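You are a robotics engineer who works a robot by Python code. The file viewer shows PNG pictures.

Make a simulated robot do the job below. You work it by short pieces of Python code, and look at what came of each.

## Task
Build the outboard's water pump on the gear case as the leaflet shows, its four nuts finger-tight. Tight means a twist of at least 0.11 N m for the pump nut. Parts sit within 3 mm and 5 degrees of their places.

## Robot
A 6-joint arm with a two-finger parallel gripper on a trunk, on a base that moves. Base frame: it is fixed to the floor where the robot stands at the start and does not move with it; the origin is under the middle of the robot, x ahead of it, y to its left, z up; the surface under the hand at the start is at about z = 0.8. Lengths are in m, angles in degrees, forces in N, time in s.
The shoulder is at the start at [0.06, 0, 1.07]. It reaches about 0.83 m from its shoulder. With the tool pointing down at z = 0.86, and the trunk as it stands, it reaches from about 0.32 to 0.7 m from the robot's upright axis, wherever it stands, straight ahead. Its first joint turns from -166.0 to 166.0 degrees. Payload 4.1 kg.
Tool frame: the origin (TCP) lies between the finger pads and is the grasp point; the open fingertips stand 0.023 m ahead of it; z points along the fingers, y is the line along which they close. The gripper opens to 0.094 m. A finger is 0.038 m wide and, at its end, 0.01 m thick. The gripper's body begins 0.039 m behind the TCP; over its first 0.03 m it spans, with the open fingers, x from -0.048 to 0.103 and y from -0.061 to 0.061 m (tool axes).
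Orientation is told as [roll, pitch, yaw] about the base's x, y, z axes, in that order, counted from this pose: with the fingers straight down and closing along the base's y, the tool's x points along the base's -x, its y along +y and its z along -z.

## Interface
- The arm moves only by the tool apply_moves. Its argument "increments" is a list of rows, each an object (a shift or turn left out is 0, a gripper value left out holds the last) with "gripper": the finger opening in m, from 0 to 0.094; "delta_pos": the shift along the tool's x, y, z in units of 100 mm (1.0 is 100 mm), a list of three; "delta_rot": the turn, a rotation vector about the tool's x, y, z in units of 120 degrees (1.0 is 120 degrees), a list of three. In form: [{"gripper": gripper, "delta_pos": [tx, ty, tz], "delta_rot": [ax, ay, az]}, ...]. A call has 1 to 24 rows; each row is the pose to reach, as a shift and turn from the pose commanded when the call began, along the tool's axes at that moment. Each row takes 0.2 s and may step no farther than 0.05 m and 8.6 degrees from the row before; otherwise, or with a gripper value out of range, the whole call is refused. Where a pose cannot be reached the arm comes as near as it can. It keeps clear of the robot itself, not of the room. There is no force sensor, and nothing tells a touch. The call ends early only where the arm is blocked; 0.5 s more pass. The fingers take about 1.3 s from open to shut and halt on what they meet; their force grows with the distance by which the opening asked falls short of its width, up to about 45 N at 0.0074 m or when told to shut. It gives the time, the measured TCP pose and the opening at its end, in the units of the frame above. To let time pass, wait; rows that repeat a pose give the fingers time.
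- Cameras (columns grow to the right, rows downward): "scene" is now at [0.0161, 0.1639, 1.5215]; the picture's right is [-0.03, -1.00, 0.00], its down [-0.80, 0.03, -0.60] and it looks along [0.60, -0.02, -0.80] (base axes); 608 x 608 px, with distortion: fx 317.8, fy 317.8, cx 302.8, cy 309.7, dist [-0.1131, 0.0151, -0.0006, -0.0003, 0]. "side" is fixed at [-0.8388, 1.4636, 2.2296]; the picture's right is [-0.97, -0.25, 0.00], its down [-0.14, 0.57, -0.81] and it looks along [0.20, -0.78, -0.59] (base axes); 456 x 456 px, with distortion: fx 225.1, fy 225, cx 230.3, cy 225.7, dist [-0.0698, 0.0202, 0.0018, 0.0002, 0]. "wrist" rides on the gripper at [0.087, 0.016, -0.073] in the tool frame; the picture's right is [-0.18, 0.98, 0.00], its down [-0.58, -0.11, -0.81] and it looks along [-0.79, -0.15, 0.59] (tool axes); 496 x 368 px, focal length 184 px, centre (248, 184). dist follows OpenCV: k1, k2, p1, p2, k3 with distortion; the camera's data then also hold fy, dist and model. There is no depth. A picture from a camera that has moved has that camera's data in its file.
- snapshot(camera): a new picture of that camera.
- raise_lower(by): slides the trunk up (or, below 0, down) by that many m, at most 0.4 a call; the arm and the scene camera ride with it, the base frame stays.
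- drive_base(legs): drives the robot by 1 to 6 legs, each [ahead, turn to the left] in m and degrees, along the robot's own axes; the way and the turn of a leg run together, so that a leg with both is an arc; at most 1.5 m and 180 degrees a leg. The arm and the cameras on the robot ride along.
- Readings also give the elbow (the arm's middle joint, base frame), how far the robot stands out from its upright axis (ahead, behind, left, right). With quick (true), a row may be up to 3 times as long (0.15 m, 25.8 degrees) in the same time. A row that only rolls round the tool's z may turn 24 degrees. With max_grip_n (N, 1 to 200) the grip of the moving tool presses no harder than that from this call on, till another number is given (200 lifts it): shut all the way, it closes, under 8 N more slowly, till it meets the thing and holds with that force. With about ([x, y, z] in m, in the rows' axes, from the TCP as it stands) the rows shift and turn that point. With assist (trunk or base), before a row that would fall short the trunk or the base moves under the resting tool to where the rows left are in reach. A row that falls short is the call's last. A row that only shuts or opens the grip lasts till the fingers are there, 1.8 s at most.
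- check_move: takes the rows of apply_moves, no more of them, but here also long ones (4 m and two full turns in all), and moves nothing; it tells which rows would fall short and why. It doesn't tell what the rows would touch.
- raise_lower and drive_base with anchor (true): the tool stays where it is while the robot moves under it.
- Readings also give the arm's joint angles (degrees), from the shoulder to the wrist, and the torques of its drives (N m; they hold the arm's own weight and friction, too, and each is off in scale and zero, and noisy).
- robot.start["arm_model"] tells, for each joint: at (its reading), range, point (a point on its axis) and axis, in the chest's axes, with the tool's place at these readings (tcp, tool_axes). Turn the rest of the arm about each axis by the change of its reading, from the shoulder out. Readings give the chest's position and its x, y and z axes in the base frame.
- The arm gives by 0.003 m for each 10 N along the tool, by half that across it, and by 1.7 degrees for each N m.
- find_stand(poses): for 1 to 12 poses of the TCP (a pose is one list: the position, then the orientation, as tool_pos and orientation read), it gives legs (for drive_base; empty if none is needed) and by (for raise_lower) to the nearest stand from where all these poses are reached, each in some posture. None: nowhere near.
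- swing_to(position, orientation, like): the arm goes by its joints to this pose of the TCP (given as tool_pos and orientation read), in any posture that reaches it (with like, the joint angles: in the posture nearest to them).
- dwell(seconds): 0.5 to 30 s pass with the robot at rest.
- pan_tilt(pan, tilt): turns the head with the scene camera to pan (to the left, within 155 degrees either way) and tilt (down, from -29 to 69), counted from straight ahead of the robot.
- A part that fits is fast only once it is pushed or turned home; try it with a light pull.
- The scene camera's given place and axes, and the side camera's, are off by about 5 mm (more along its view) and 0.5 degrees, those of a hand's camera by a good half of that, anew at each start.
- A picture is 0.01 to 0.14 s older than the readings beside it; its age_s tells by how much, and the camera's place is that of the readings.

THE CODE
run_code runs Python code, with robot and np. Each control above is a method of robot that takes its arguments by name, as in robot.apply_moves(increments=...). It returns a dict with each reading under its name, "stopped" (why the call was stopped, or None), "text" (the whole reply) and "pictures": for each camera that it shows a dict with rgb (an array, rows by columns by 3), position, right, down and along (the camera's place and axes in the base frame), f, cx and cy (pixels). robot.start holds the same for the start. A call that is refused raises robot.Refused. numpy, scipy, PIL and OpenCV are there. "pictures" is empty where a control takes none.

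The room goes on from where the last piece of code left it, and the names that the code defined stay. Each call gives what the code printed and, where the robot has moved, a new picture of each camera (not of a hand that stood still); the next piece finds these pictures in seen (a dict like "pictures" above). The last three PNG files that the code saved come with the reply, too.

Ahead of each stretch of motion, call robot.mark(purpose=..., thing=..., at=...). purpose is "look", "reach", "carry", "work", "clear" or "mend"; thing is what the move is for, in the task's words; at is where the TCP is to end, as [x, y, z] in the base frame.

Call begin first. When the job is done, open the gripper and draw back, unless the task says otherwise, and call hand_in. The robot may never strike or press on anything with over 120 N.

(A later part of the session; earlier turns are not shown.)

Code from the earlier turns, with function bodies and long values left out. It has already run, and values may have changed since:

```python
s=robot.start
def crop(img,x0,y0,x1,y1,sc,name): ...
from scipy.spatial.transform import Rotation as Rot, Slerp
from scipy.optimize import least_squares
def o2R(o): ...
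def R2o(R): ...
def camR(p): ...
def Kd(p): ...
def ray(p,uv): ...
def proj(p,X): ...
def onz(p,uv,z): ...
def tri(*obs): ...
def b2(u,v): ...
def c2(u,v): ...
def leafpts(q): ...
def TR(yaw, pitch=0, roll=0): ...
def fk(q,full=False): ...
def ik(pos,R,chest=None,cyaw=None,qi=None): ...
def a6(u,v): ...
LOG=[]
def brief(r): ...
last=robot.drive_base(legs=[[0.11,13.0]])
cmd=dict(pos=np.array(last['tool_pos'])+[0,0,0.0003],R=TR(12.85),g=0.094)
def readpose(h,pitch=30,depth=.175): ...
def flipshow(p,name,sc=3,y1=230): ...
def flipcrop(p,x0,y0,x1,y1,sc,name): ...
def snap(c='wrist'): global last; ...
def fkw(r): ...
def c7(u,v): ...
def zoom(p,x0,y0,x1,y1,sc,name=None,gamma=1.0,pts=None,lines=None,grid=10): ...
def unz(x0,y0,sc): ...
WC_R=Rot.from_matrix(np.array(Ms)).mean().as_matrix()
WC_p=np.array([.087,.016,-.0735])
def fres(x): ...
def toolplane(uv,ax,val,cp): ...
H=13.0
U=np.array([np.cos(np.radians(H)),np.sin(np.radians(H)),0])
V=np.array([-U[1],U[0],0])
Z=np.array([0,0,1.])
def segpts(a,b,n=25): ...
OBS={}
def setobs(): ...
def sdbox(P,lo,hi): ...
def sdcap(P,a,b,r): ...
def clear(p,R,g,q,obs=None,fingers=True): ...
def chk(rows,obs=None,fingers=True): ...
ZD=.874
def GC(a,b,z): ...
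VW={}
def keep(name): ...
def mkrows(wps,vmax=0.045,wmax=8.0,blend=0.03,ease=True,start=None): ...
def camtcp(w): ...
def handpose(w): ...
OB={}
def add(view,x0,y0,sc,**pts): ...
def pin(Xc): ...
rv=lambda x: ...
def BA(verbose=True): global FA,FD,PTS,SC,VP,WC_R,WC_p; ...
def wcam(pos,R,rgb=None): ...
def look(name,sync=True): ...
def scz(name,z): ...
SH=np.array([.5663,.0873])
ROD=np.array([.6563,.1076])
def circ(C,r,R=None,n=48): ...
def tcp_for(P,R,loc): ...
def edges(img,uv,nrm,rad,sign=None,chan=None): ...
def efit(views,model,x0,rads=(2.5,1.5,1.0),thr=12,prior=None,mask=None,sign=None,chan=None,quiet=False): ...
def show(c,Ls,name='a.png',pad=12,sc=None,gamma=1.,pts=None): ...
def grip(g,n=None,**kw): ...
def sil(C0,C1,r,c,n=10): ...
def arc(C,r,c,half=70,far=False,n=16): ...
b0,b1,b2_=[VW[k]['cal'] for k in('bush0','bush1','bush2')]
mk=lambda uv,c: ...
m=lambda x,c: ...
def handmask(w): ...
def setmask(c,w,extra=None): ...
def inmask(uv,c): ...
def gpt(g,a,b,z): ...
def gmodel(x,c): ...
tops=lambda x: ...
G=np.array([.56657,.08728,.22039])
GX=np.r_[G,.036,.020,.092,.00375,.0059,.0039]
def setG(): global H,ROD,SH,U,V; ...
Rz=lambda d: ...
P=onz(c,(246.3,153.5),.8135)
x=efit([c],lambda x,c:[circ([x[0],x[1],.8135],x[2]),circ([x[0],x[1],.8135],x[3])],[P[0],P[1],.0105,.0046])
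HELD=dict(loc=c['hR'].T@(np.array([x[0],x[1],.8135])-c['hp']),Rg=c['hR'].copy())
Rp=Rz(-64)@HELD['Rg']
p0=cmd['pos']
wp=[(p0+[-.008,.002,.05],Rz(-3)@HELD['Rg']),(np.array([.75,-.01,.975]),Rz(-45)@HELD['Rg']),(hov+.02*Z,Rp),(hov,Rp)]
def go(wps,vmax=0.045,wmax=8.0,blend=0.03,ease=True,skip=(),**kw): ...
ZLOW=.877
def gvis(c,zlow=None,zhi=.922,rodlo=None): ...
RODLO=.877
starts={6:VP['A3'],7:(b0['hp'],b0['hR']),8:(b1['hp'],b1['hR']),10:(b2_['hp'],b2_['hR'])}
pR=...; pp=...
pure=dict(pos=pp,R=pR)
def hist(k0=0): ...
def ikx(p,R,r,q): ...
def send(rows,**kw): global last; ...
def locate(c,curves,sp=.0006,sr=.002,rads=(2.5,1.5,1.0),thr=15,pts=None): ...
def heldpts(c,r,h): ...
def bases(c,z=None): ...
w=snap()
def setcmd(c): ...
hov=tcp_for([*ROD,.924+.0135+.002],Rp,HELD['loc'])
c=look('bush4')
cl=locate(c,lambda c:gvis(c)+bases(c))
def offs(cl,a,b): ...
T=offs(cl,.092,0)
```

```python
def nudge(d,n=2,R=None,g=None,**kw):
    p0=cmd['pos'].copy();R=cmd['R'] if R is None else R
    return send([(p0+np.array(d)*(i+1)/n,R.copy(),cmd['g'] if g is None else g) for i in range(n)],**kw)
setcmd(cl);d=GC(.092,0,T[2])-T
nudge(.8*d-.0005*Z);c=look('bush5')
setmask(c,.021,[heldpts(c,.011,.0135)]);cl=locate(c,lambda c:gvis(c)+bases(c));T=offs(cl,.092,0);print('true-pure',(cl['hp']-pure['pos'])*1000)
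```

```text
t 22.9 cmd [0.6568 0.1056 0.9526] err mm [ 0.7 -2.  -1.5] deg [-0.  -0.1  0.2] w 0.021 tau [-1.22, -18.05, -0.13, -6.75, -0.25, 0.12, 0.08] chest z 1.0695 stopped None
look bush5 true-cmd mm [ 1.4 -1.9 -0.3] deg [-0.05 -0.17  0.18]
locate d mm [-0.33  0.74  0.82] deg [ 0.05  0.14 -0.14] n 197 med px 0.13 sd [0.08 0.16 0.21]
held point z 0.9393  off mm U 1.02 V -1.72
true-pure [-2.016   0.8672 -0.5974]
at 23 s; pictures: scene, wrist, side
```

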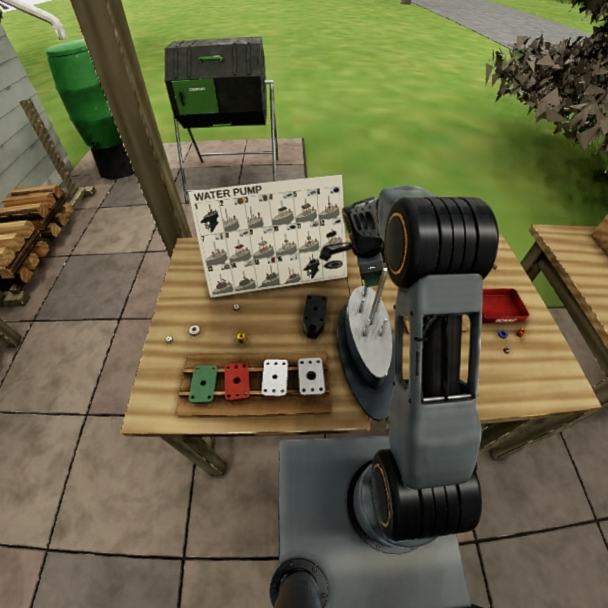

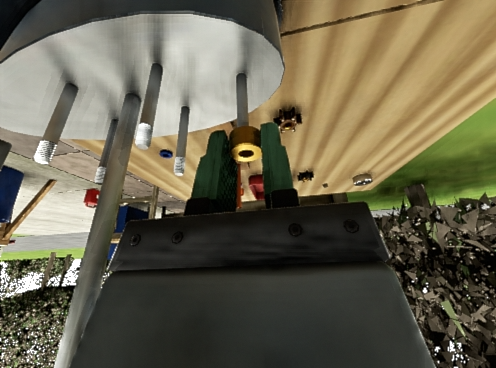

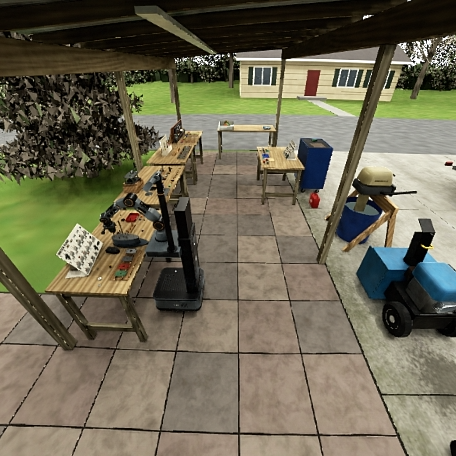

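```python
def dwell(t=.5):
    global last
    last=robot.dwell(seconds=t);print('t',last['time'],'err',((np.array(last['tool_pos'])-cmd['pos'])*1000).round(1),'tau',last['joint torques'],'q',last['joint angles'])
tgt=pure['pos'].copy()
for i in range(2):
    dwell(.5);c=look('bush6',sync=False)
    setmask(c,.021,[heldpts(c,.011,.0135)]);cl=locate(c,lambda c:gvis(c)+bases(c));T=offs(cl,.092,0);print('true-pure',(cl['hp']-pure['pos'])*1000)
```

```text
t 23.4 err [-0.7 -0.2 -1.1] tau [-1.13, -18.11, -0.19, -6.65, -0.26, 0.13, 0.13] q [-1.6, 35.4, 0.0, 92.7, -18.8, 54.0, 103.1]
look bush6 true-cmd mm [ 0.  -0.   0.1] deg [-0. -0. -0.]
locate d mm [-0.33  0.74  0.76] deg [ 0.05  0.14 -0.14] n 194 med px 0.13 sd [0.08 0.16 0.21]
held point z 0.9393  off mm U 1.02 V -1.72
true-pure [-2.0171  0.8609 -0.5598]
t 23.9 err [-0.7 -0.2 -1.2] tau [-1.18, -18.08, -0.24, -6.7, -0.28, 0.12, 0.1] q [-1.6, 35.4, 0.0, 92.7, -18.8, 54.0, 103.1]
look bush6 true-cmd mm [-0. -0. -0.] deg [-0.  0. -0.]
locate d mm [-0.34  0.72  0.81] deg [ 0.05  0.13 -0.13] n 197 med px 0.14 sd [0.08 0.16 0.21]
held point z 0.9393  off mm U 1.00 V -1.73
true-pure [-2.0266  0.848  -0.6047]
at 24 s; pictures: scene, wrist, side
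```

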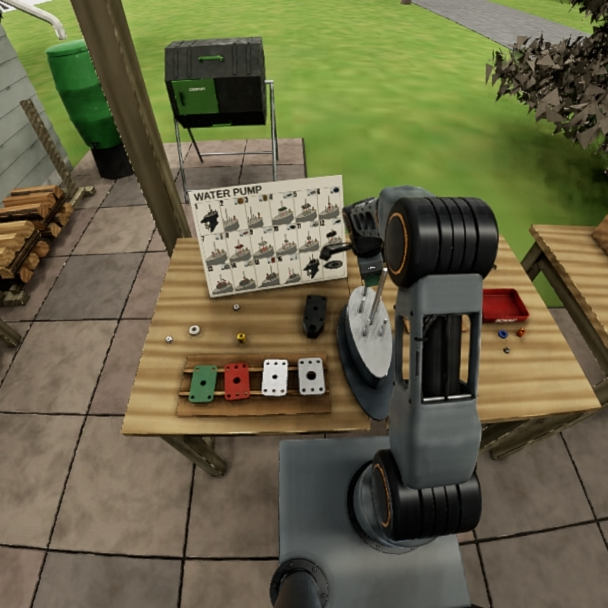

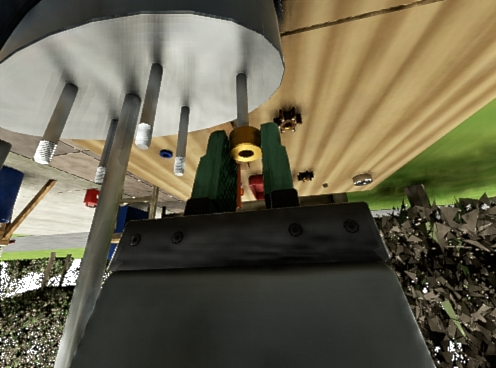

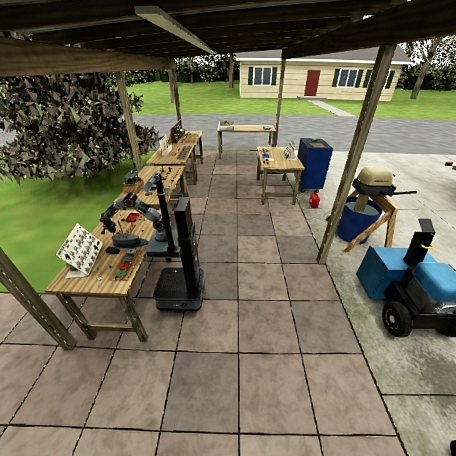

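```python
def meas(name,a,b,w,hp,curves=None):
    global c,cl,T
    c=look(name,sync=False);setmask(c,w,hp(c));cl=locate(c,curves or (lambda c:gvis(c)+bases(c)));T=offs(cl,a,b);d=(cl['hp']-pure['pos'])*1000;print('true-pure U %.2f V %.2f Z %.2f'%(d@U,d@V,d[2]),'q',last['joint angles'])
    return cl
setcmd(cl);d=GC(.092,0,T[2])-T
nudge(d,n=3);meas('bush7',.092,0,.021,lambda c:[heldpts(c,.011,.0135)]);
```

```text
t 24.9 cmd [0.6566 0.106  0.9531] err mm [ 0.1 -1.8  1.3] deg [-0.  -0.1  0.1] w 0.021 tau [-1.2, -17.49, 0.01, -6.99, -0.31, 0.17, 0.14] chest z 1.0695 stopped None
look bush7 true-cmd mm [ 0.2 -1.6  0.8] deg [-0.03 -0.1   0.08]
locate d mm [-0.13  1.07  0.24] deg [ 0.06  0.07 -0.06] n 198 med px 0.17 sd [0.09 0.16 0.21]
held point z 0.9403  off mm U -0.01 V -0.52
true-pure U -1.81 V 0.74 Z 0.40 q [-1.8, 35.1, 0.0, 93.0, -18.8, 54.1, 103.2]
at 25 s; pictures: scene, wrist, side
```

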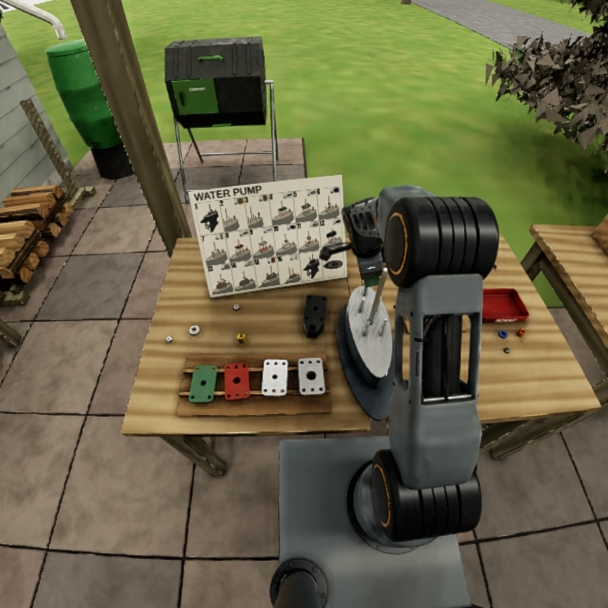

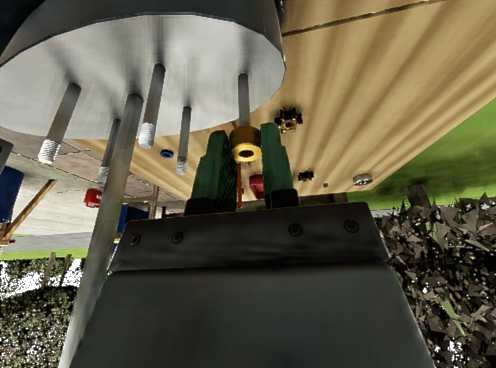

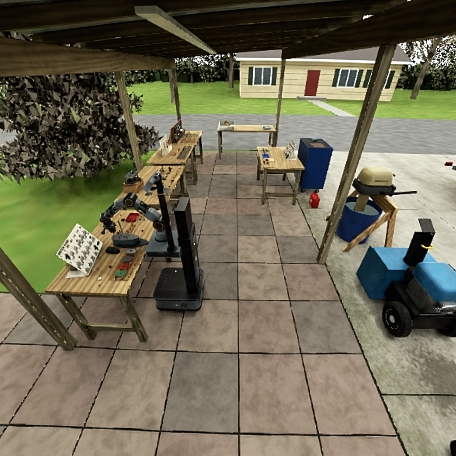

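```python
setcmd(cl);d=GC(.092,0,T[2])-T
nudge(d*.8-.011*Z,n=5);meas('bush8',.092,0,.021,lambda c:[heldpts(c,.011,.0135)])
show(cl,[circ(T,.0104),circ(T,.0047),arc(T-.0135*Z,.0107,cl)]+sil(GC(.092,0,ZD),GC(.092,0,.924),.004,cl),'a.png');
```

```text
t 26.2 cmd [0.6566 0.1058 0.9431] err mm [-0.7 -0.3  1.3] deg [-0.   0.4  0.2] w 0.021 tau [0.31, -18.16, -0.02, -7.17, -0.76, -0.24, 0.11] chest z 1.0695 stopped None
look bush8 true-cmd mm [ 0.4 -0.5  0.9] deg [0.02 0.34 0.12]
locate d mm [-0.07  1.11 -0.51] deg [ 0.01 -0.05 -0.05] n 195 med px 0.14 sd [0.08 0.17 0.2 ]
held point z 0.9297  off mm U 0.40 V 0.43
true-pure U -1.34 V 1.26 Z 0.82 q [-1.8, 36.4, 0.0, 93.0, -18.9, 53.1, 103.5]
show a.png origin 217 77 sc 9
at 26 s; pictures: scene, wrist, side, a.png
```

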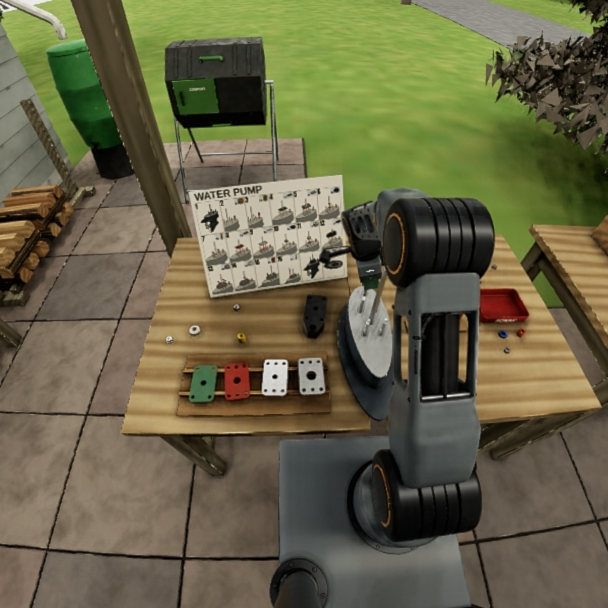

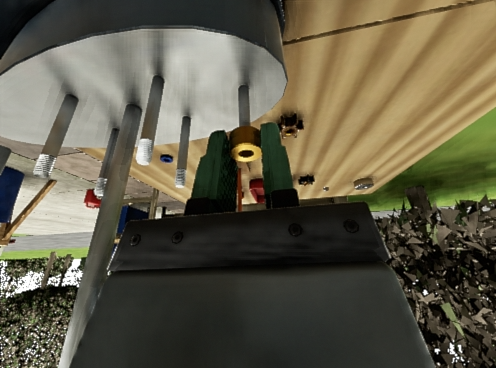

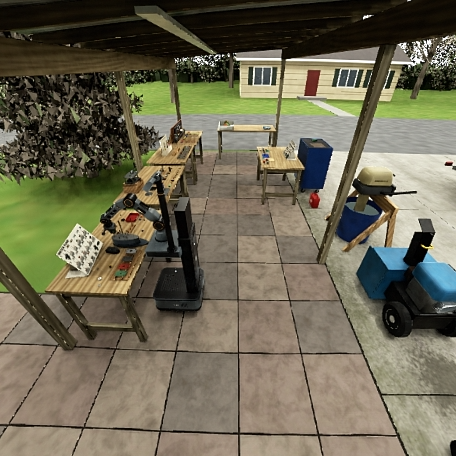

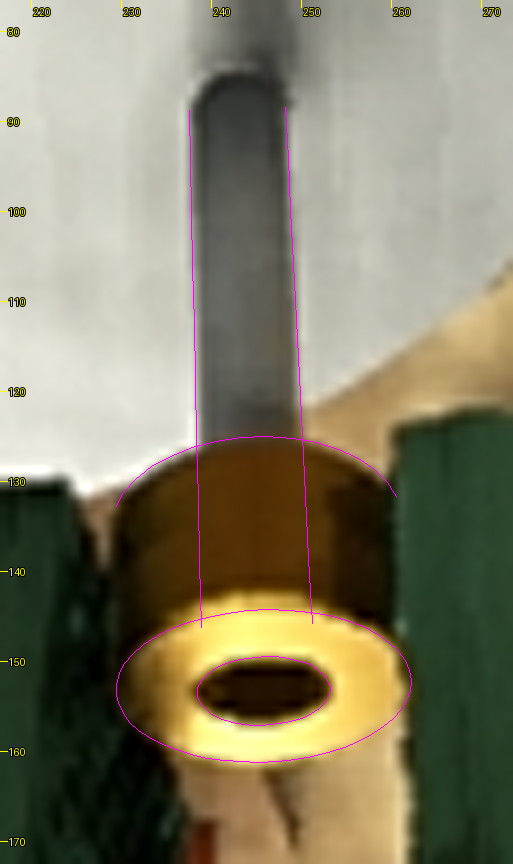

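```python
def jac(r):
    q=np.array(r['joint angles']);C=np.array(r['chest axes']).T;p,R=fk(q);J=[]
    for i in(0,1,3,4,5,6):
        qq=q.copy();qq[i]+=.01;p2,R2=fk(qq);J.append(np.r_[C@(p2-p),C@Rot.from_matrix(R2@R.T).as_rotvec()]/np.radians(.01))
    return np.array(J).T
IDX=[0,1,3,4,5,6]
def greg(r):
    # gravity regressors: lumped masses along the arm
    q=np.array(r['joint angles'],float)
    def hs(q):
        p,R,J=fk(q,True);return np.array([J[3][2],J[4][2],J[5][2],p[2],(R@[.1,0,0])[2]])
    return np.array([(hs(q+.01*np.eye(7)[i])-hs(q))/np.radians(.01)*9.81 for i in IDX])
def fitg(rs):
    global GM
    A=np.vstack([np.c_[greg(r),np.eye(6)] for r in rs]);b=np.concatenate([np.array(r['joint torques'])[IDX] for r in rs])
    GM=np.linalg.solve(A.T@A+1e-4*np.eye(11),A.T@b);print('gravity',GM.round(2),'res sd',(A@GM-b).reshape(-1,6).std(0).round(2))
fitg([s]+[l['r'] for l in LOG[:9]+LOG[10:14]])
def tres(r): return np.array(r['joint torques'])[IDX]-np.c_[greg(r),np.eye(6)]@GM
def force(r=None,ref=None,loc=(0,0,.02)):
    """force of the room on the hand, U,V,Z, rough"""
    r=r or last;t=tres(r)-(tres(ref) if ref else 0);J=jac(r);d=o2R(r['orientation'])@np.array(loc)
    Jv=J[:3]+np.cross(J[3:].T,d).T;w=1/np.array([.25,.6,.35,.1,.1,.08])
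    F=np.linalg.lstsq(Jv.T*w[:,None],-t*w,rcond=None)[0];F=np.array([F@U,F@V,F[2]]);print('force U,V,Z',F.round(1),'tau res',t.round(2));return F
for l in LOG[-5:]: force(l['r'])
setcmd(cl);nudge(.0006*V-.039*Z,n=5);force()
meas('bush9',.092,0,.021,lambda c:[heldpts(c,.011,.0135)]);
```

```text
gravity [ 5.5  -2.47  1.93  0.55 -0.07 -1.06 -2.24 -2.24  0.03  0.03  0.11] res sd [0.21 0.3  0.24 0.09 0.07 0.04]
force U,V,Z [-0.3  0.8  1. ] tau res [ 0.36  0.2   0.33 -0.11 -0.06 -0.08]
force U,V,Z [-0.3 -0.1 -0.4] tau res [-0.33 -0.53  0.19 -0.16 -0.09  0.03]
force U,V,Z [ 0.  -0.2 -0.5] tau res [-0.15 -0.07 -0.14 -0.03  0.01 -0.03]
force U,V,Z [ 0.1  0.  -0.5] tau res [-0.13  0.43 -0.38 -0.09  0.06  0.03]
force U,V,Z [-2.5  3.1  0.7] tau res [ 1.38 -0.04 -0.64 -0.55 -0.35  0.  ]
t 27.6 cmd [0.6568 0.107  0.9045] err mm [-0.9 -0.7  0.3] deg [-0.1 -0.3 -0. ] w 0.021 tau [0.36, -17.77, 0.05, -6.2, -0.66, 0.01, 0.13] chest z 1.0695 stopped None
force U,V,Z [-1.3  3.2  2. ] tau res [ 1.43  0.88  0.04 -0.46 -0.11  0.02]
look bush9 true-cmd mm [-0.5 -1.   0.4] deg [-0.04 -0.24 -0.  ]
locate d mm [0.5  0.38 0.45] deg [ 0.02  0.04 -0.03] n 151 med px 0.17 sd [0.08 0.19 0.19]
held point z 0.8916  off mm U 0.33 V 0.38
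true-pure U -1.46 V 0.62 Z 1.69 q [-1.8, 40.3, 0.0, 93.7, -20.3, 48.4, 105.7]
at 28 s; pictures: scene, wrist, side
```

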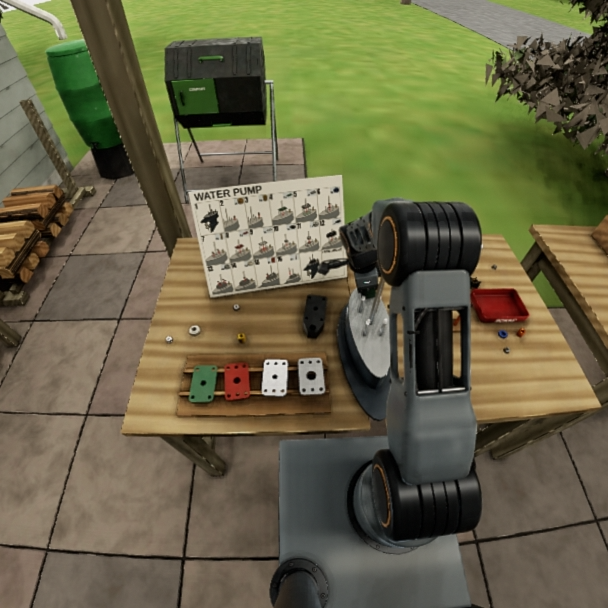

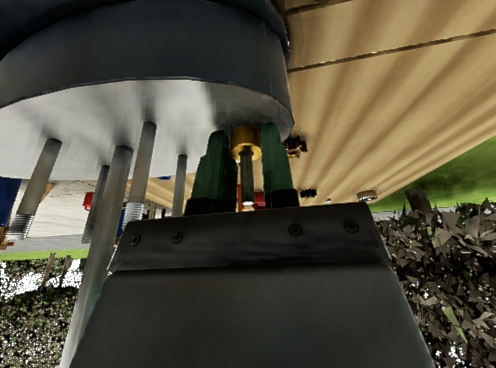

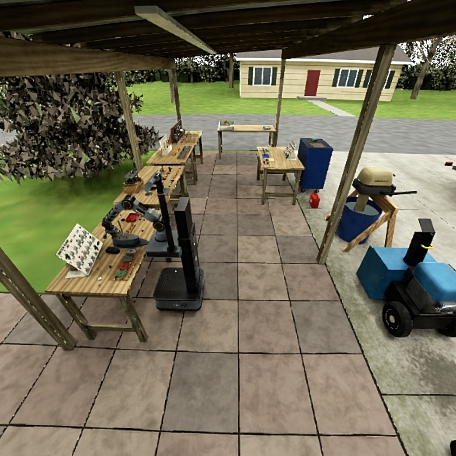

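```python
setcmd(cl);nudge(.0005*V-.0055*Z,n=3);force()
meas('bush10',.092,0,.021,lambda c:[heldpts(c,.011,.0135)])
show(cl,[circ(T,.0104),circ(T,.0047),arc(GC(.092,0,ZD),.0107,cl)]+sil(GC(.092,0,.89),GC(.092,0,.924),.004,cl),'a.png',gamma=.6);
```

```text
t 28.4 cmd [0.6567 0.1069 0.8999] err mm [-1.1 -0.5  1.7] deg [-0.2 -0.1  0. ] w 0.021 tau [-1.38, -13.1, -0.12, -5.48, -0.11, -0.86, 0.19] chest z 1.0708 stopped None
force U,V,Z [-4.7  0.2 11.3] tau res [-0.31  5.64  0.74  0.09 -0.98  0.08]
look bush10 true-cmd mm [-0.6 -0.9  2.3] deg [-0.12 -0.15  0.07]
locate d mm [0.75 0.51 0.28] deg [ 0.09  0.13 -0.07] n 149 med px 0.16 sd [0.08 0.18 0.18]
held point z 0.8887  off mm U 0.36 V 0.52
true-pure U -1.43 V 0.26 Z 4.33 q [-1.9, 40.9, 0.0, 93.4, -20.5, 48.3, 106.0]
show a.png origin 217 112 sc 8
at 28 s; pictures: scene, wrist, side, a.png
```

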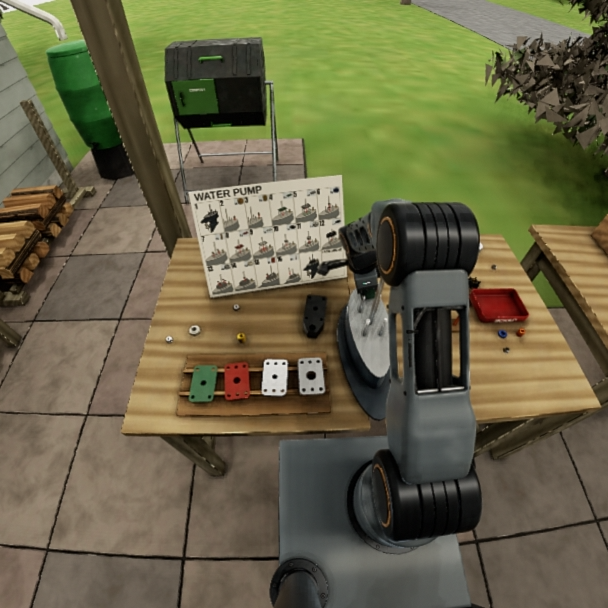

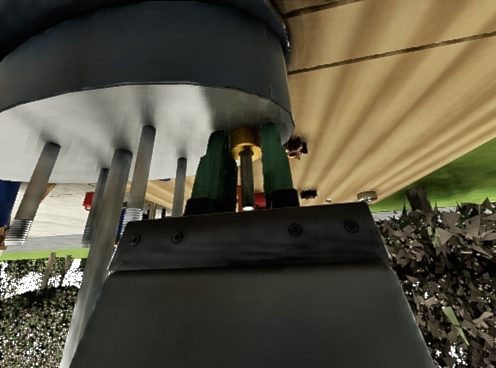

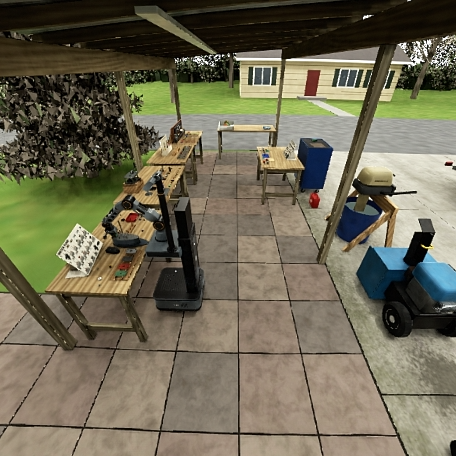

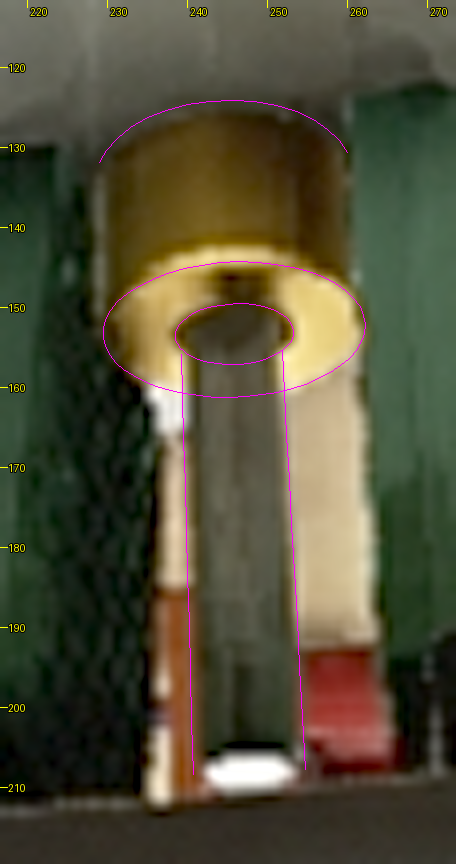

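```python
def _mk(wps,vmax=0.045,wmax=8.0,blend=0.03,ease=True,start=None):
    st=start or cmd
    P=[st['pos']];Rs=[st['R']];Gs=[st['g']]
    for w in wps:
        P.append(np.array(w[0],float));Rs.append(Rs[-1] if w[1] is None else w[1]);Gs.append(w[2])
    P=np.array(P);RR=Rot.from_matrix(np.array(Rs))
    d=[max(np.linalg.norm(P[i+1]-P[i])/vmax,np.degrees((RR[i].inv()*RR[i+1]).magnitude())/wmax,1e-3) for i in range(len(P)-1)]
    T=np.r_[0,np.cumsum(d)];sl=Slerp(T,RR)
    L=lambda t:np.array([np.interp(t,T,P[:,k]) for k in range(3)])
    def at(t):
        p=L(t)
        for i in range(1,len(P)-1):
            h=min(blend/vmax,d[i-1]/2,d[i]/2)
            if h>0 and abs(t-T[i])<h:
                u=(t-T[i]+h)/(2*h);p=(1-u)**2*L(T[i]-h)+2*u*(1-u)*P[i]+u*u*L(T[i]+h)
        return p,sl(min(max(t,0),T[-1])).as_matrix(),float(np.interp(t,T,Gs))
    if ease and T[-1]>2.2:
        head=[.3,.65];tail=[.6,.3,.12,.04];w=np.r_[head,np.ones(int(np.ceil(T[-1]-2.01))),tail]
    elif ease and T[-1]>.25:
        w=np.r_[.5,np.ones(int(np.ceil(max(T[-1]-1.1,0)))),.45,.15]
    else: w=np.ones(max(1,int(np.ceil(T[-1]-1e-6))))
    ts=np.cumsum(w)/w.sum()*T[-1]
    return [at(t) for t in ts]
robot.mark(purpose='clear',thing='brass bush',at=list(cmd['pos']+.055*Z))
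grip(.036)
SL=scz('sleeve',.823);Rs_=TR(-77);pg=np.array([SL[0],SL[1],.832])
robot.mark(purpose='reach',thing='knurled sleeve',at=list(pg))
p0=cmd['pos'].copy()
go([(p0+.06*Z,None,.036),(np.array([.64,.2,.965]),TR(-77,8),.042),(pg+.07*Z,Rs_,.042),(pg+.022*Z,Rs_,.042)],skip=('rod',));c=look('sl0',sync='pos')
show(c,[circ(SL,.01),circ(SL,.0045),arc(SL-.023*Z,.01,c)],'a.png');
```

```text
t 29.5 cmd [0.6567 0.1069 0.8999] err mm [-2.  -1.4  1.8] deg [0.3 0.  0. ] w 0.0351 tau [-1.47, -13.96, -0.12, -6.59, -0.24, -1.16, 0.21] chest z 1.0707 stopped None
rows 15 ik 0 q end [-36.3  47.7   0.   89.7   0.1  42.6 126. ] max step 4.3 clear {'shaft': (0.038, 'fore', 0), 'studs': (0.0078, 'body', 0)}
t 32.7 cmd [0.4992 0.4106 0.854 ] err mm [ 2.1 -1.2 -1. ] deg [ 0.1  0.1 -0.2] w 0.0421 tau [-0.81, -19.58, 0.08, -5.93, 0.03, -0.04, 0.05] chest z 1.0699 stopped None
look sl0 true-cmd mm [ 2.  -1.9 -1.2] deg [ 0.08  0.1  -0.16]
show a.png origin 218 96 sc 13
at 33 s; pictures: scene, wrist, side, a.png
```

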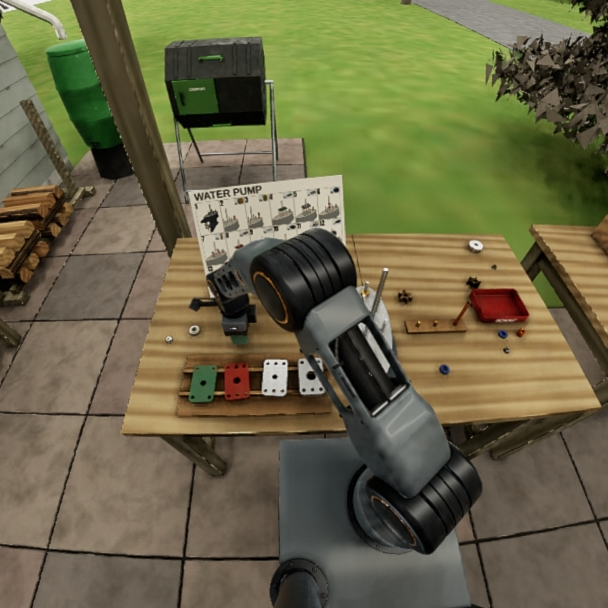

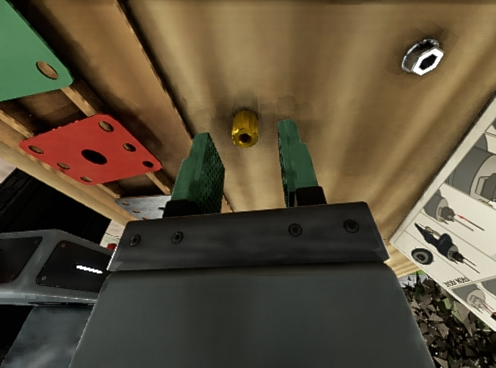

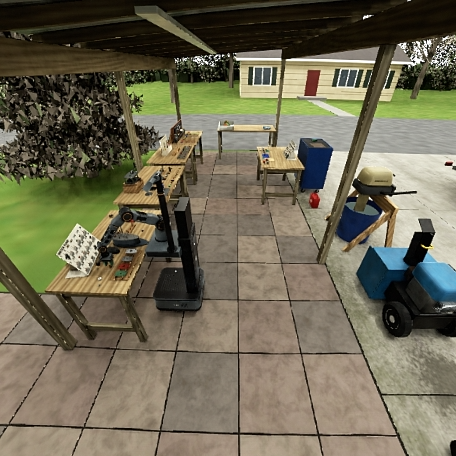

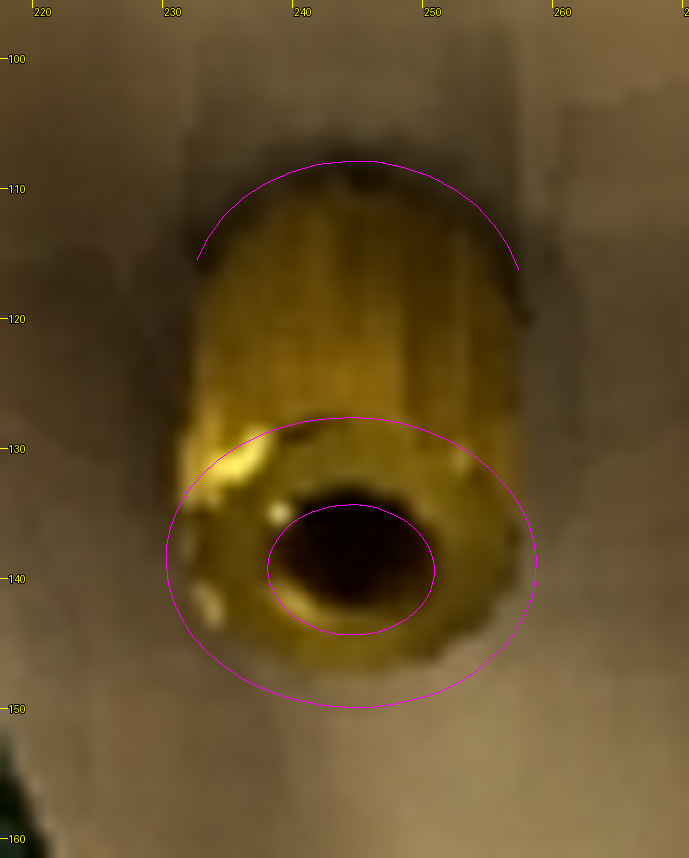

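```python
sl0=c;force(LOG[8]['r']);force(LOG[9]['r'])
zoom(c,0,40,180,200,7,'a.png');zoom(c,390,25,455,90,12,'b.png')
```

```text
force U,V,Z [-0.4  0.1  0.4] tau res [-0.1   0.07  0.08 -0.01 -0.06 -0.04]
force U,V,Z [0.6 0.1 0.2] tau res [ 0.33  0.65 -0.08 -0.01  0.12 -0.06]
at 33 s; pictures: a.png, b.png
```

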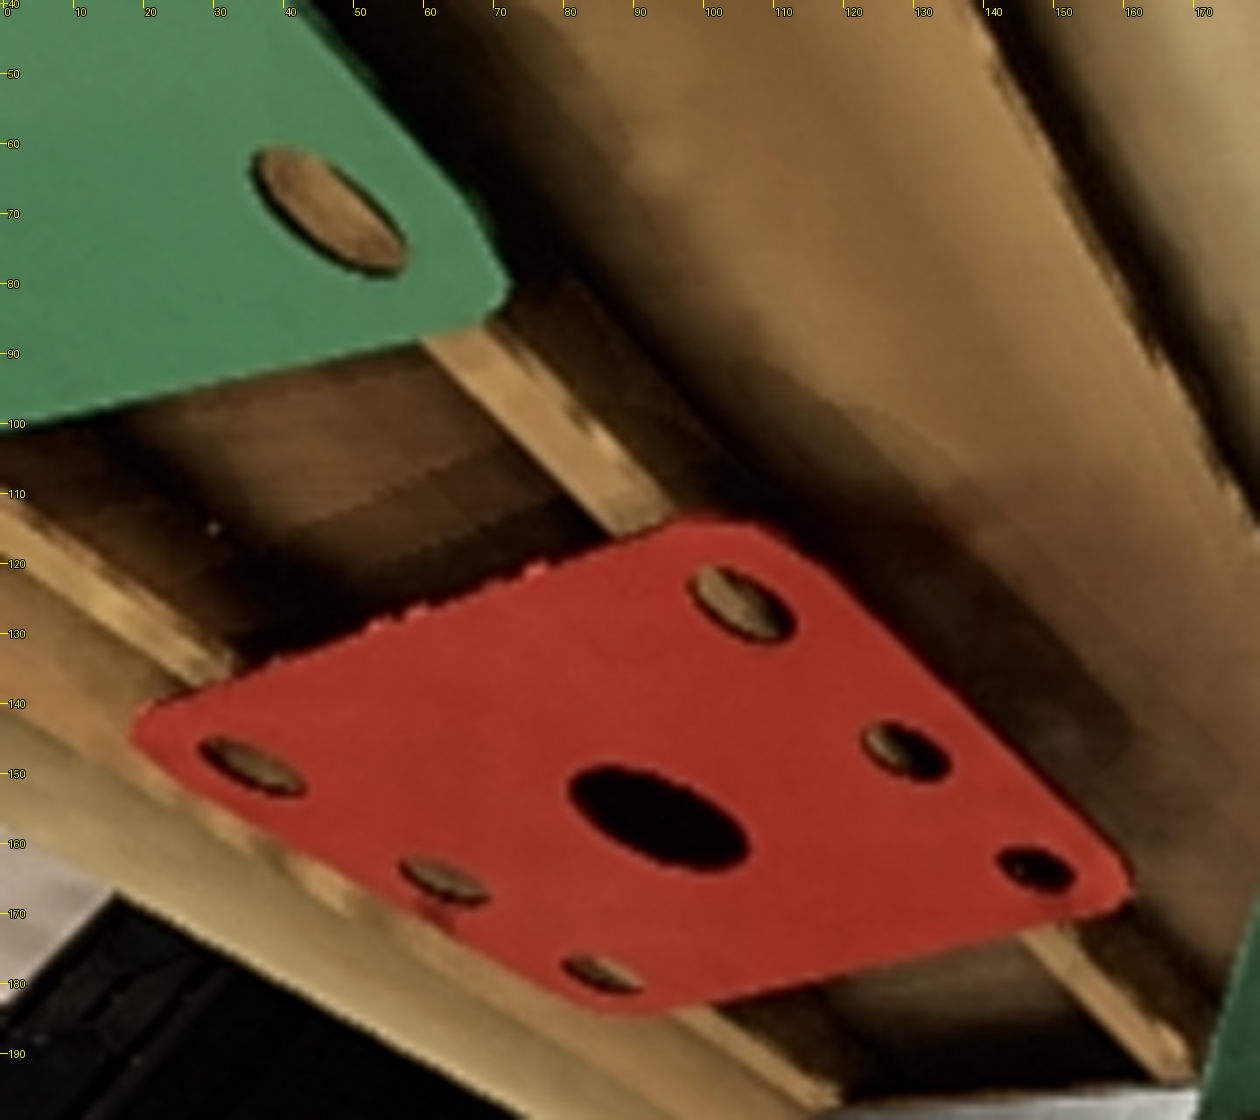

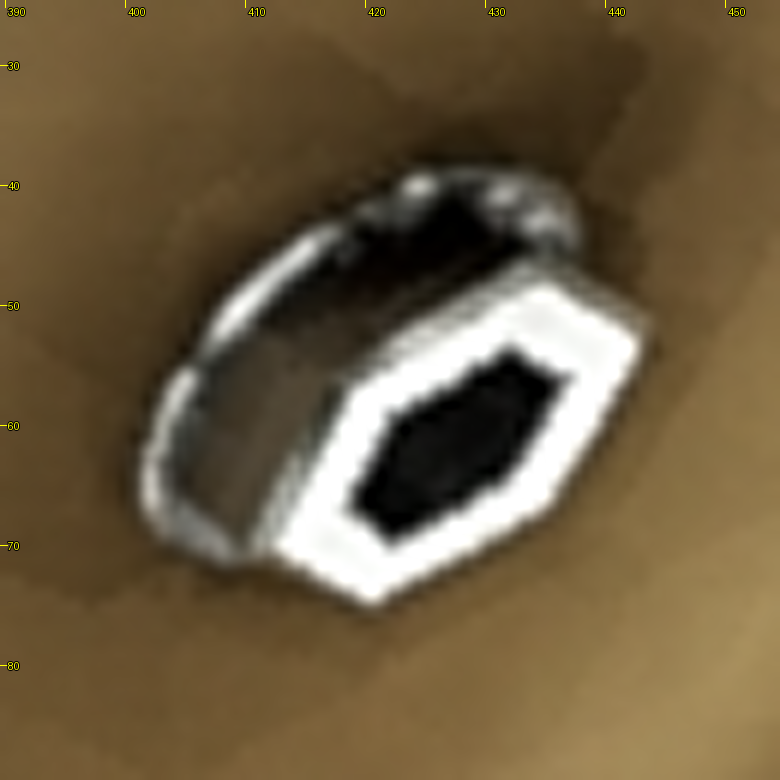

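```python
add('sl0',0,40,7,gFR=(329,212),rFL=(742,605),rFM=(906,752),rFR=(1036,870),rC=(659,818),rNL=(252,766),rNM=(444,881),rNR=(602,973))
add('sl0',390,25,12,nut2=(458,446));OB[('sl0','sleeve')]=(244.5,137.8)
add('S',155,285,8,rFM=(649,656),rNM=(658,879))
add('bush3',60,40,5,FLt=(480,546),FRt=(637,674),NRt=(252,723),blue1=(546,577))
for k,P in dict(NLb=GC(-.036,.02,ZD),NRb=GC(-.036,-.02,ZD),FLb=GC(.036,.02,ZD),FRb=GC(.036,-.02,ZD),SHb=GC(0,0,ZD),RODb=GC(.092,0,ZD)).items():
    if k=='NLb': c3=VW['bush3']['cal'];c3=locate(c3,lambda c:gvis(c)+bases(c))
    OB[('bush3',k)]=tuple(proj(c3,P))
OB.pop(('W1','d2t'))
old=(WC_p.copy(),WC_R.copy());BA(False)
for k in 'NLb NRb FLb FRb SHb RODb RODt FLt sleeve nut2 gFR rFL rFM rFR rC rNL rNM rNR blue1 bC hC hG d1t'.split(): print(k,PTS[k])
```

```text
locate d mm [0.19 0.76 0.06] deg [ 0.05  0.04 -0.04] n 200 med px 0.17 sd [0.09 0.17 0.21]
mount [ 0.0872  0.0172 -0.0717] sd [0.0006 0.0003 0.0006] [-0.2388 -0.2965 -0.0394] scene [ 0.0001 -0.0037  0.0018] [0.4305 0.4253 0.0951] finger [0.0181 0.0007]
A1 rms px 0.21 [-0.  -0.4  0.1] []
A2 rms px 0.2 [-0.1  0.3 -0.2] []
A3 rms px 0.07 [-0.  -0.1 -0. ] []
W0 rms px 0.16 [0.2 0.1 0.2] []
W1 rms px 0.17 [-0.1 -0.6  0.2] []
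bush3 rms px 0.22 [-0.   0.7 -0.1] []
sl0 rms px 0.04 [ 0.2 -0.  -0.1] []
S rms px 0.13  []
F rms px 0.39  [(1, [1.1, -0.1]), (5, [1.3, -0.1])]
NLb [0.5267 0.099  0.8741]
NRb [0.5356 0.0597 0.8739]
FLb [0.597  0.1149 0.8741]
FRb [0.606  0.0762 0.8744]
SHb [0.5664 0.0881 0.8744]
RODb [0.6562 0.1079 0.8742]
RODt [0.6561 0.1075 0.9244]
FLt [0.5971 0.1146 0.9388]
sleeve [0.4994 0.411  0.8215]
nut2 [0.5993 0.4584 0.8096]
gFR [0.3944 0.4508 0.8199]
rFL [0.4051 0.4164 0.8202]
rFM [0.4111 0.3969 0.8195]
rFR [0.4178 0.3783 0.8197]
rC [0.377  0.385  0.8191]
rNL [0.3363 0.3914 0.8189]
rNM [0.3425 0.3721 0.8187]
rNR [0.3495 0.3537 0.8187]
blue1 [ 0.5085 -0.122   0.8044]
bC [0.4172 0.2112 0.8327]
hC [0.6205 0.2333 0.8295]
hG [0.5564 0.2307 0.8299]
d1t [ 0.6286 -0.0527  0.8262]
at 33 s; pictures: none, as the robot has not moved
```

```python
for v in VP: VW[v]['cal']=dict(wcam(*VP[v],VW[v]['rgb']),mask=VW[v].get('cal',{}).get('mask'))
a1,a2,w0,w1=[VW[k]['cal'] for k in('A1','A2','W0','W1')]
xg=efit([a1,a2,w0,w1,VW['bush3']['cal']],gmodel,GX,rads=(1.5,1,1),mask=inmask,thr=15);print(np.degrees(xg[2]))
G=xg[:3].copy();GX[:3]=G;setG();ZD=.8743
SL=PTS['sleeve'].copy();pg=np.array([SL[0],SL[1],.831])
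go([(pg,Rs_,.033)],vmax=.02);grip(0,20);c=look('sl1',sync=False)
def fithole(c,z,P0,r,ro=None,**kw):
    x=efit([c],lambda x,c:[circ([x[0],x[1],z],x[2])]+([circ([x[0],x[1],z],x[3])] if ro else []),[P0[0],P0[1],r]+([ro] if ro else []),**kw);return np.array([x[0],x[1],z]),x[2:]
P,rr=fithole(c,.8217,SL,.0045,.0093)
HELD=dict(loc=c['hR'].T@(P-c['hp']),Rg=c['hR'].copy());print(HELD['loc']);force()
show(c,[circ(P,rr[0]),circ(P,rr[1]),arc(P-.022*Z,.0093,c)],'a.png',gamma=.7)
cmd['pos']=c['hp'].copy()
Rp=cmd['R'].copy();hov=tcp_for([*ROD,.9245+.022+.004],Rp,HELD['loc'])
robot.mark(purpose='carry',thing='knurled sleeve',at=list(hov-.04*Z))
go([(cmd['pos']+[.005,-.005,.05],Rp),(hov+.07*V+.02*Z,Rp),(hov+.012*Z,Rp),(hov,Rp)],skip=('rod',))
RODLO=.892
def bases(c,z=None): 
    z=z or ZD
    return [arc(GC(a,b,z),r,c,60,n=6) for a,b,r in [(.036,.02,GX[6]),(.036,-.02,GX[6]),(-.036,.02,GX[6]),(-.036,-.02,GX[6]),(0,0,GX[7])]]
meas('sl2',.092,0,last['gripper_width'],lambda c:[heldpts(c,.0095,.022)])
zoom(cl,60,40,320,230,5,'b.png',lines=[proj(cl,l) for l in gvis(cl)+tops(GX)+bases(cl)+[circ(T,rr[0]),circ(T,rr[1]),circ(GC(.092,0,ZD+.0135),.0104)]]);
```

```text
fit [0.56629, 0.0874, 0.2205, 0.03596, 0.01999, 0.09203, 0.00367, 0.00589, 0.0039] n 694 med px 0.16 sd mm [0.03 0.03 0.64 0.04 0.03 0.06 0.02 0.03 0.04]
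12.633498562339938
rows 4 ik 0 q end [-36.4  50.3   0.   89.3  -0.   40.4 126.2] max step 1.3 clear {}
t 33.7 cmd [0.4994 0.411  0.831 ] err mm [-0.7  1.5  0.2] deg [-0.   0.1 -0.1] w 0.0328 tau [-1.17, -19.44, -0.02, -5.98, 0.02, -0.05, 0.14] chest z 1.0699 stopped None
t 34.9 cmd [0.4994 0.411  0.831 ] err mm [-0.8  2.  -0.2] deg [-0.1  0.1 -0.1] w 0.0178 tau [-1.15, -19.44, -0.24, -5.94, 0.03, 0.02, 0.12] chest z 1.0699 stopped None
look sl1 true-cmd mm [-0.8  0.9 -0.1] deg [-0.08  0.12 -0.08]
fit [0.49853, 0.4114, 0.0051, 0.0083] n 82 med px 0.2 sd mm [0.06 0.07 0.06 0.07]
[-0.0005 -0.0001  0.0092]
force U,V,Z [-0.2 -0.4  1. ] tau res [-0.08  0.65 -0.11  0.04 -0.05  0.01]
show a.png origin 222 118 sc 13
rows 14 ik 0 q end [ 3.3 34.   0.  92.6  0.  53.4 86.5] max step 4.8 clear {'shaft': (0.0386, 'body', 11), 'studs': (0.0317, 'finger', 13)}
t 38.1 cmd [0.6561 0.1081 0.9597] err mm [-1.7 -0.2 -0.1] deg [ 0.1  0.  -0.1] w 0.0178 tau [-1.18, -18.11, 0.03, -6.8, 0.03, 0.03, 0.09] chest z 1.0699 stopped None
look sl2 true-cmd mm [-1.5  0.2 -0.1] deg [ 0.13  0.04 -0.1 ]
locate d mm [ 0.36  0.07 -0.07] deg [ 0.03  0.02 -0.05] n 184 med px 0.12 sd [0.11 0.2  0.3 ]
held point z 0.9504  off mm U -1.02 V 0.49
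true-pure U -1.52 V -0.08 Z 0.32 q [3.2, 33.9, 0.0, 92.8, 0.1, 53.3, 86.7]
at 38 s; pictures: scene, wrist, side, a.png, b.png
```

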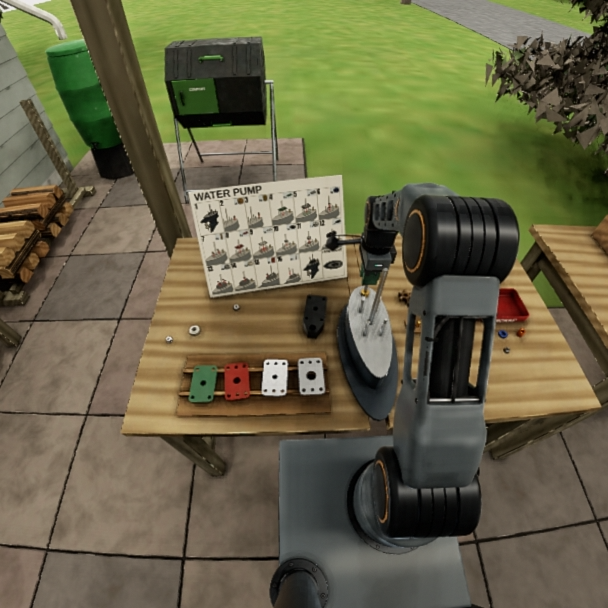

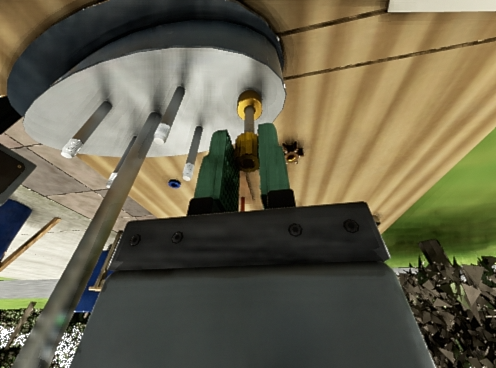

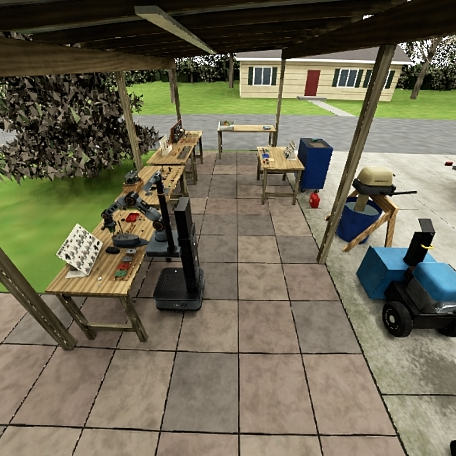

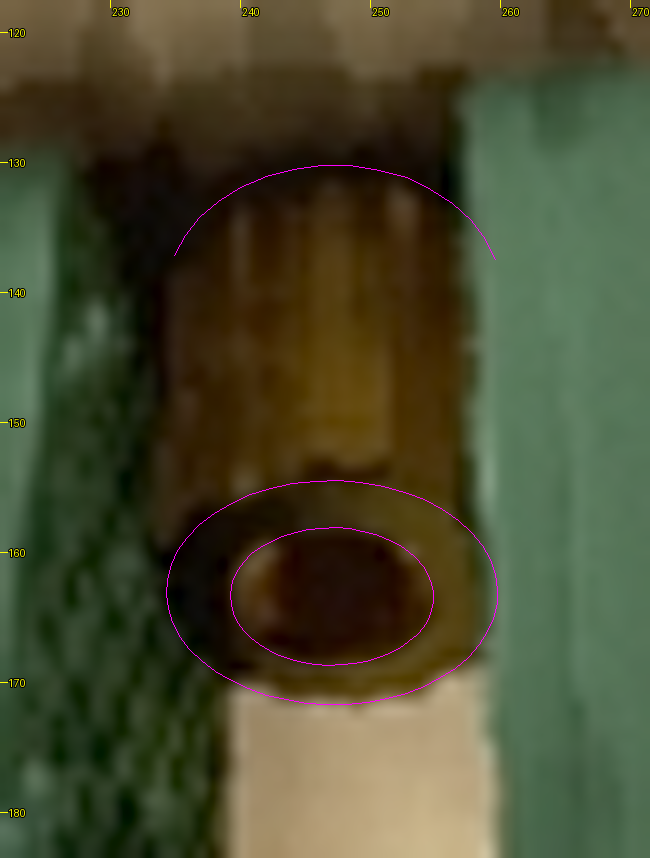

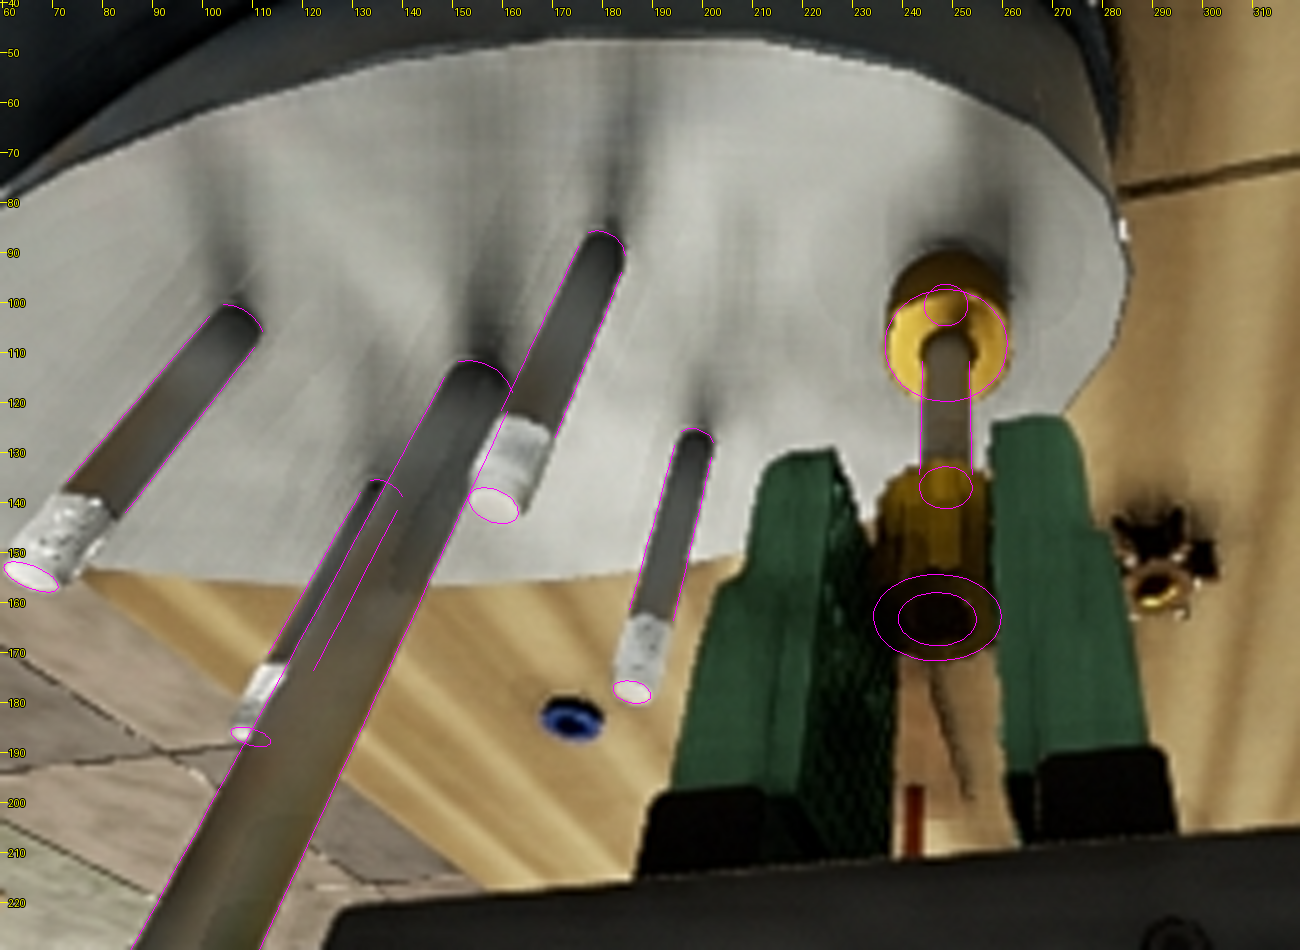

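```python
cmd['pos']=cl['hp'].copy();ref=last;p0=cmd['pos'].copy();d=.0012*U-.0008*V
send([(p0+d*a+z*Z,cmd['R'],0) for a,z in[(.7,-.001),(1,-.003),(1,-.005),(1,-.008),(1,-.011)]]);F=force()
if F[2]<5:
    nudge(-.026*Z,n=4);F=force()
meas('sl3',.092,0,last['gripper_width'],lambda c:[heldpts(c,.0095,.022)],curves=lambda c:gvis(c)[:-2]+bases(c))
zoom(cl,200,100,300,220,8,'a.png',gamma=.7,lines=[proj(cl,l) for l in [circ(T,rr[0]),circ(T,rr[1]),circ(GC(.092,0,ZD+.0135),.0104)]]);
```

```text
t 39.3 cmd [0.6563 0.1078 0.9486] err mm [-0.9 -0.6  0.7] deg [ 0.1  0.  -0.1] w 0.0178 tau [-0.89, -17.62, 0.0, -6.41, 0.0, -0.06, 0.07] chest z 1.0699 stopped None
force U,V,Z [-0.4  0.2  1.1] tau res [ 0.18  0.33  0.23  0.02 -0.09 -0.04]
t 40.4 cmd [0.6563 0.1078 0.9226] err mm [ 0.5  1.3 -0.6] deg [ 0.1  0.1 -0.1] w 0.0178 tau [-0.61, -18.51, -0.08, -6.45, -0.18, -0.1, 0.08] chest z 1.0699 stopped None
force U,V,Z [-0.5  1.   0.3] tau res [ 0.46 -0.17 -0.02 -0.16 -0.13 -0.03]
look sl3 true-cmd mm [-0.1  0.8 -0.1] deg [ 0.13  0.13 -0.09]
locate d mm [ 0.22 -0.12 -0.06] deg [ 0.02  0.03 -0.06] n 140 med px 0.12 sd [0.13 0.23 0.28]
held point z 0.9132  off mm U 0.46 V 0.34
true-pure U -1.22 V 0.57 Z 0.15 q [3.2, 37.9, 0.0, 93.4, 0.1, 48.8, 86.6]
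at 40 s; pictures: scene, wrist, side, a.png
```

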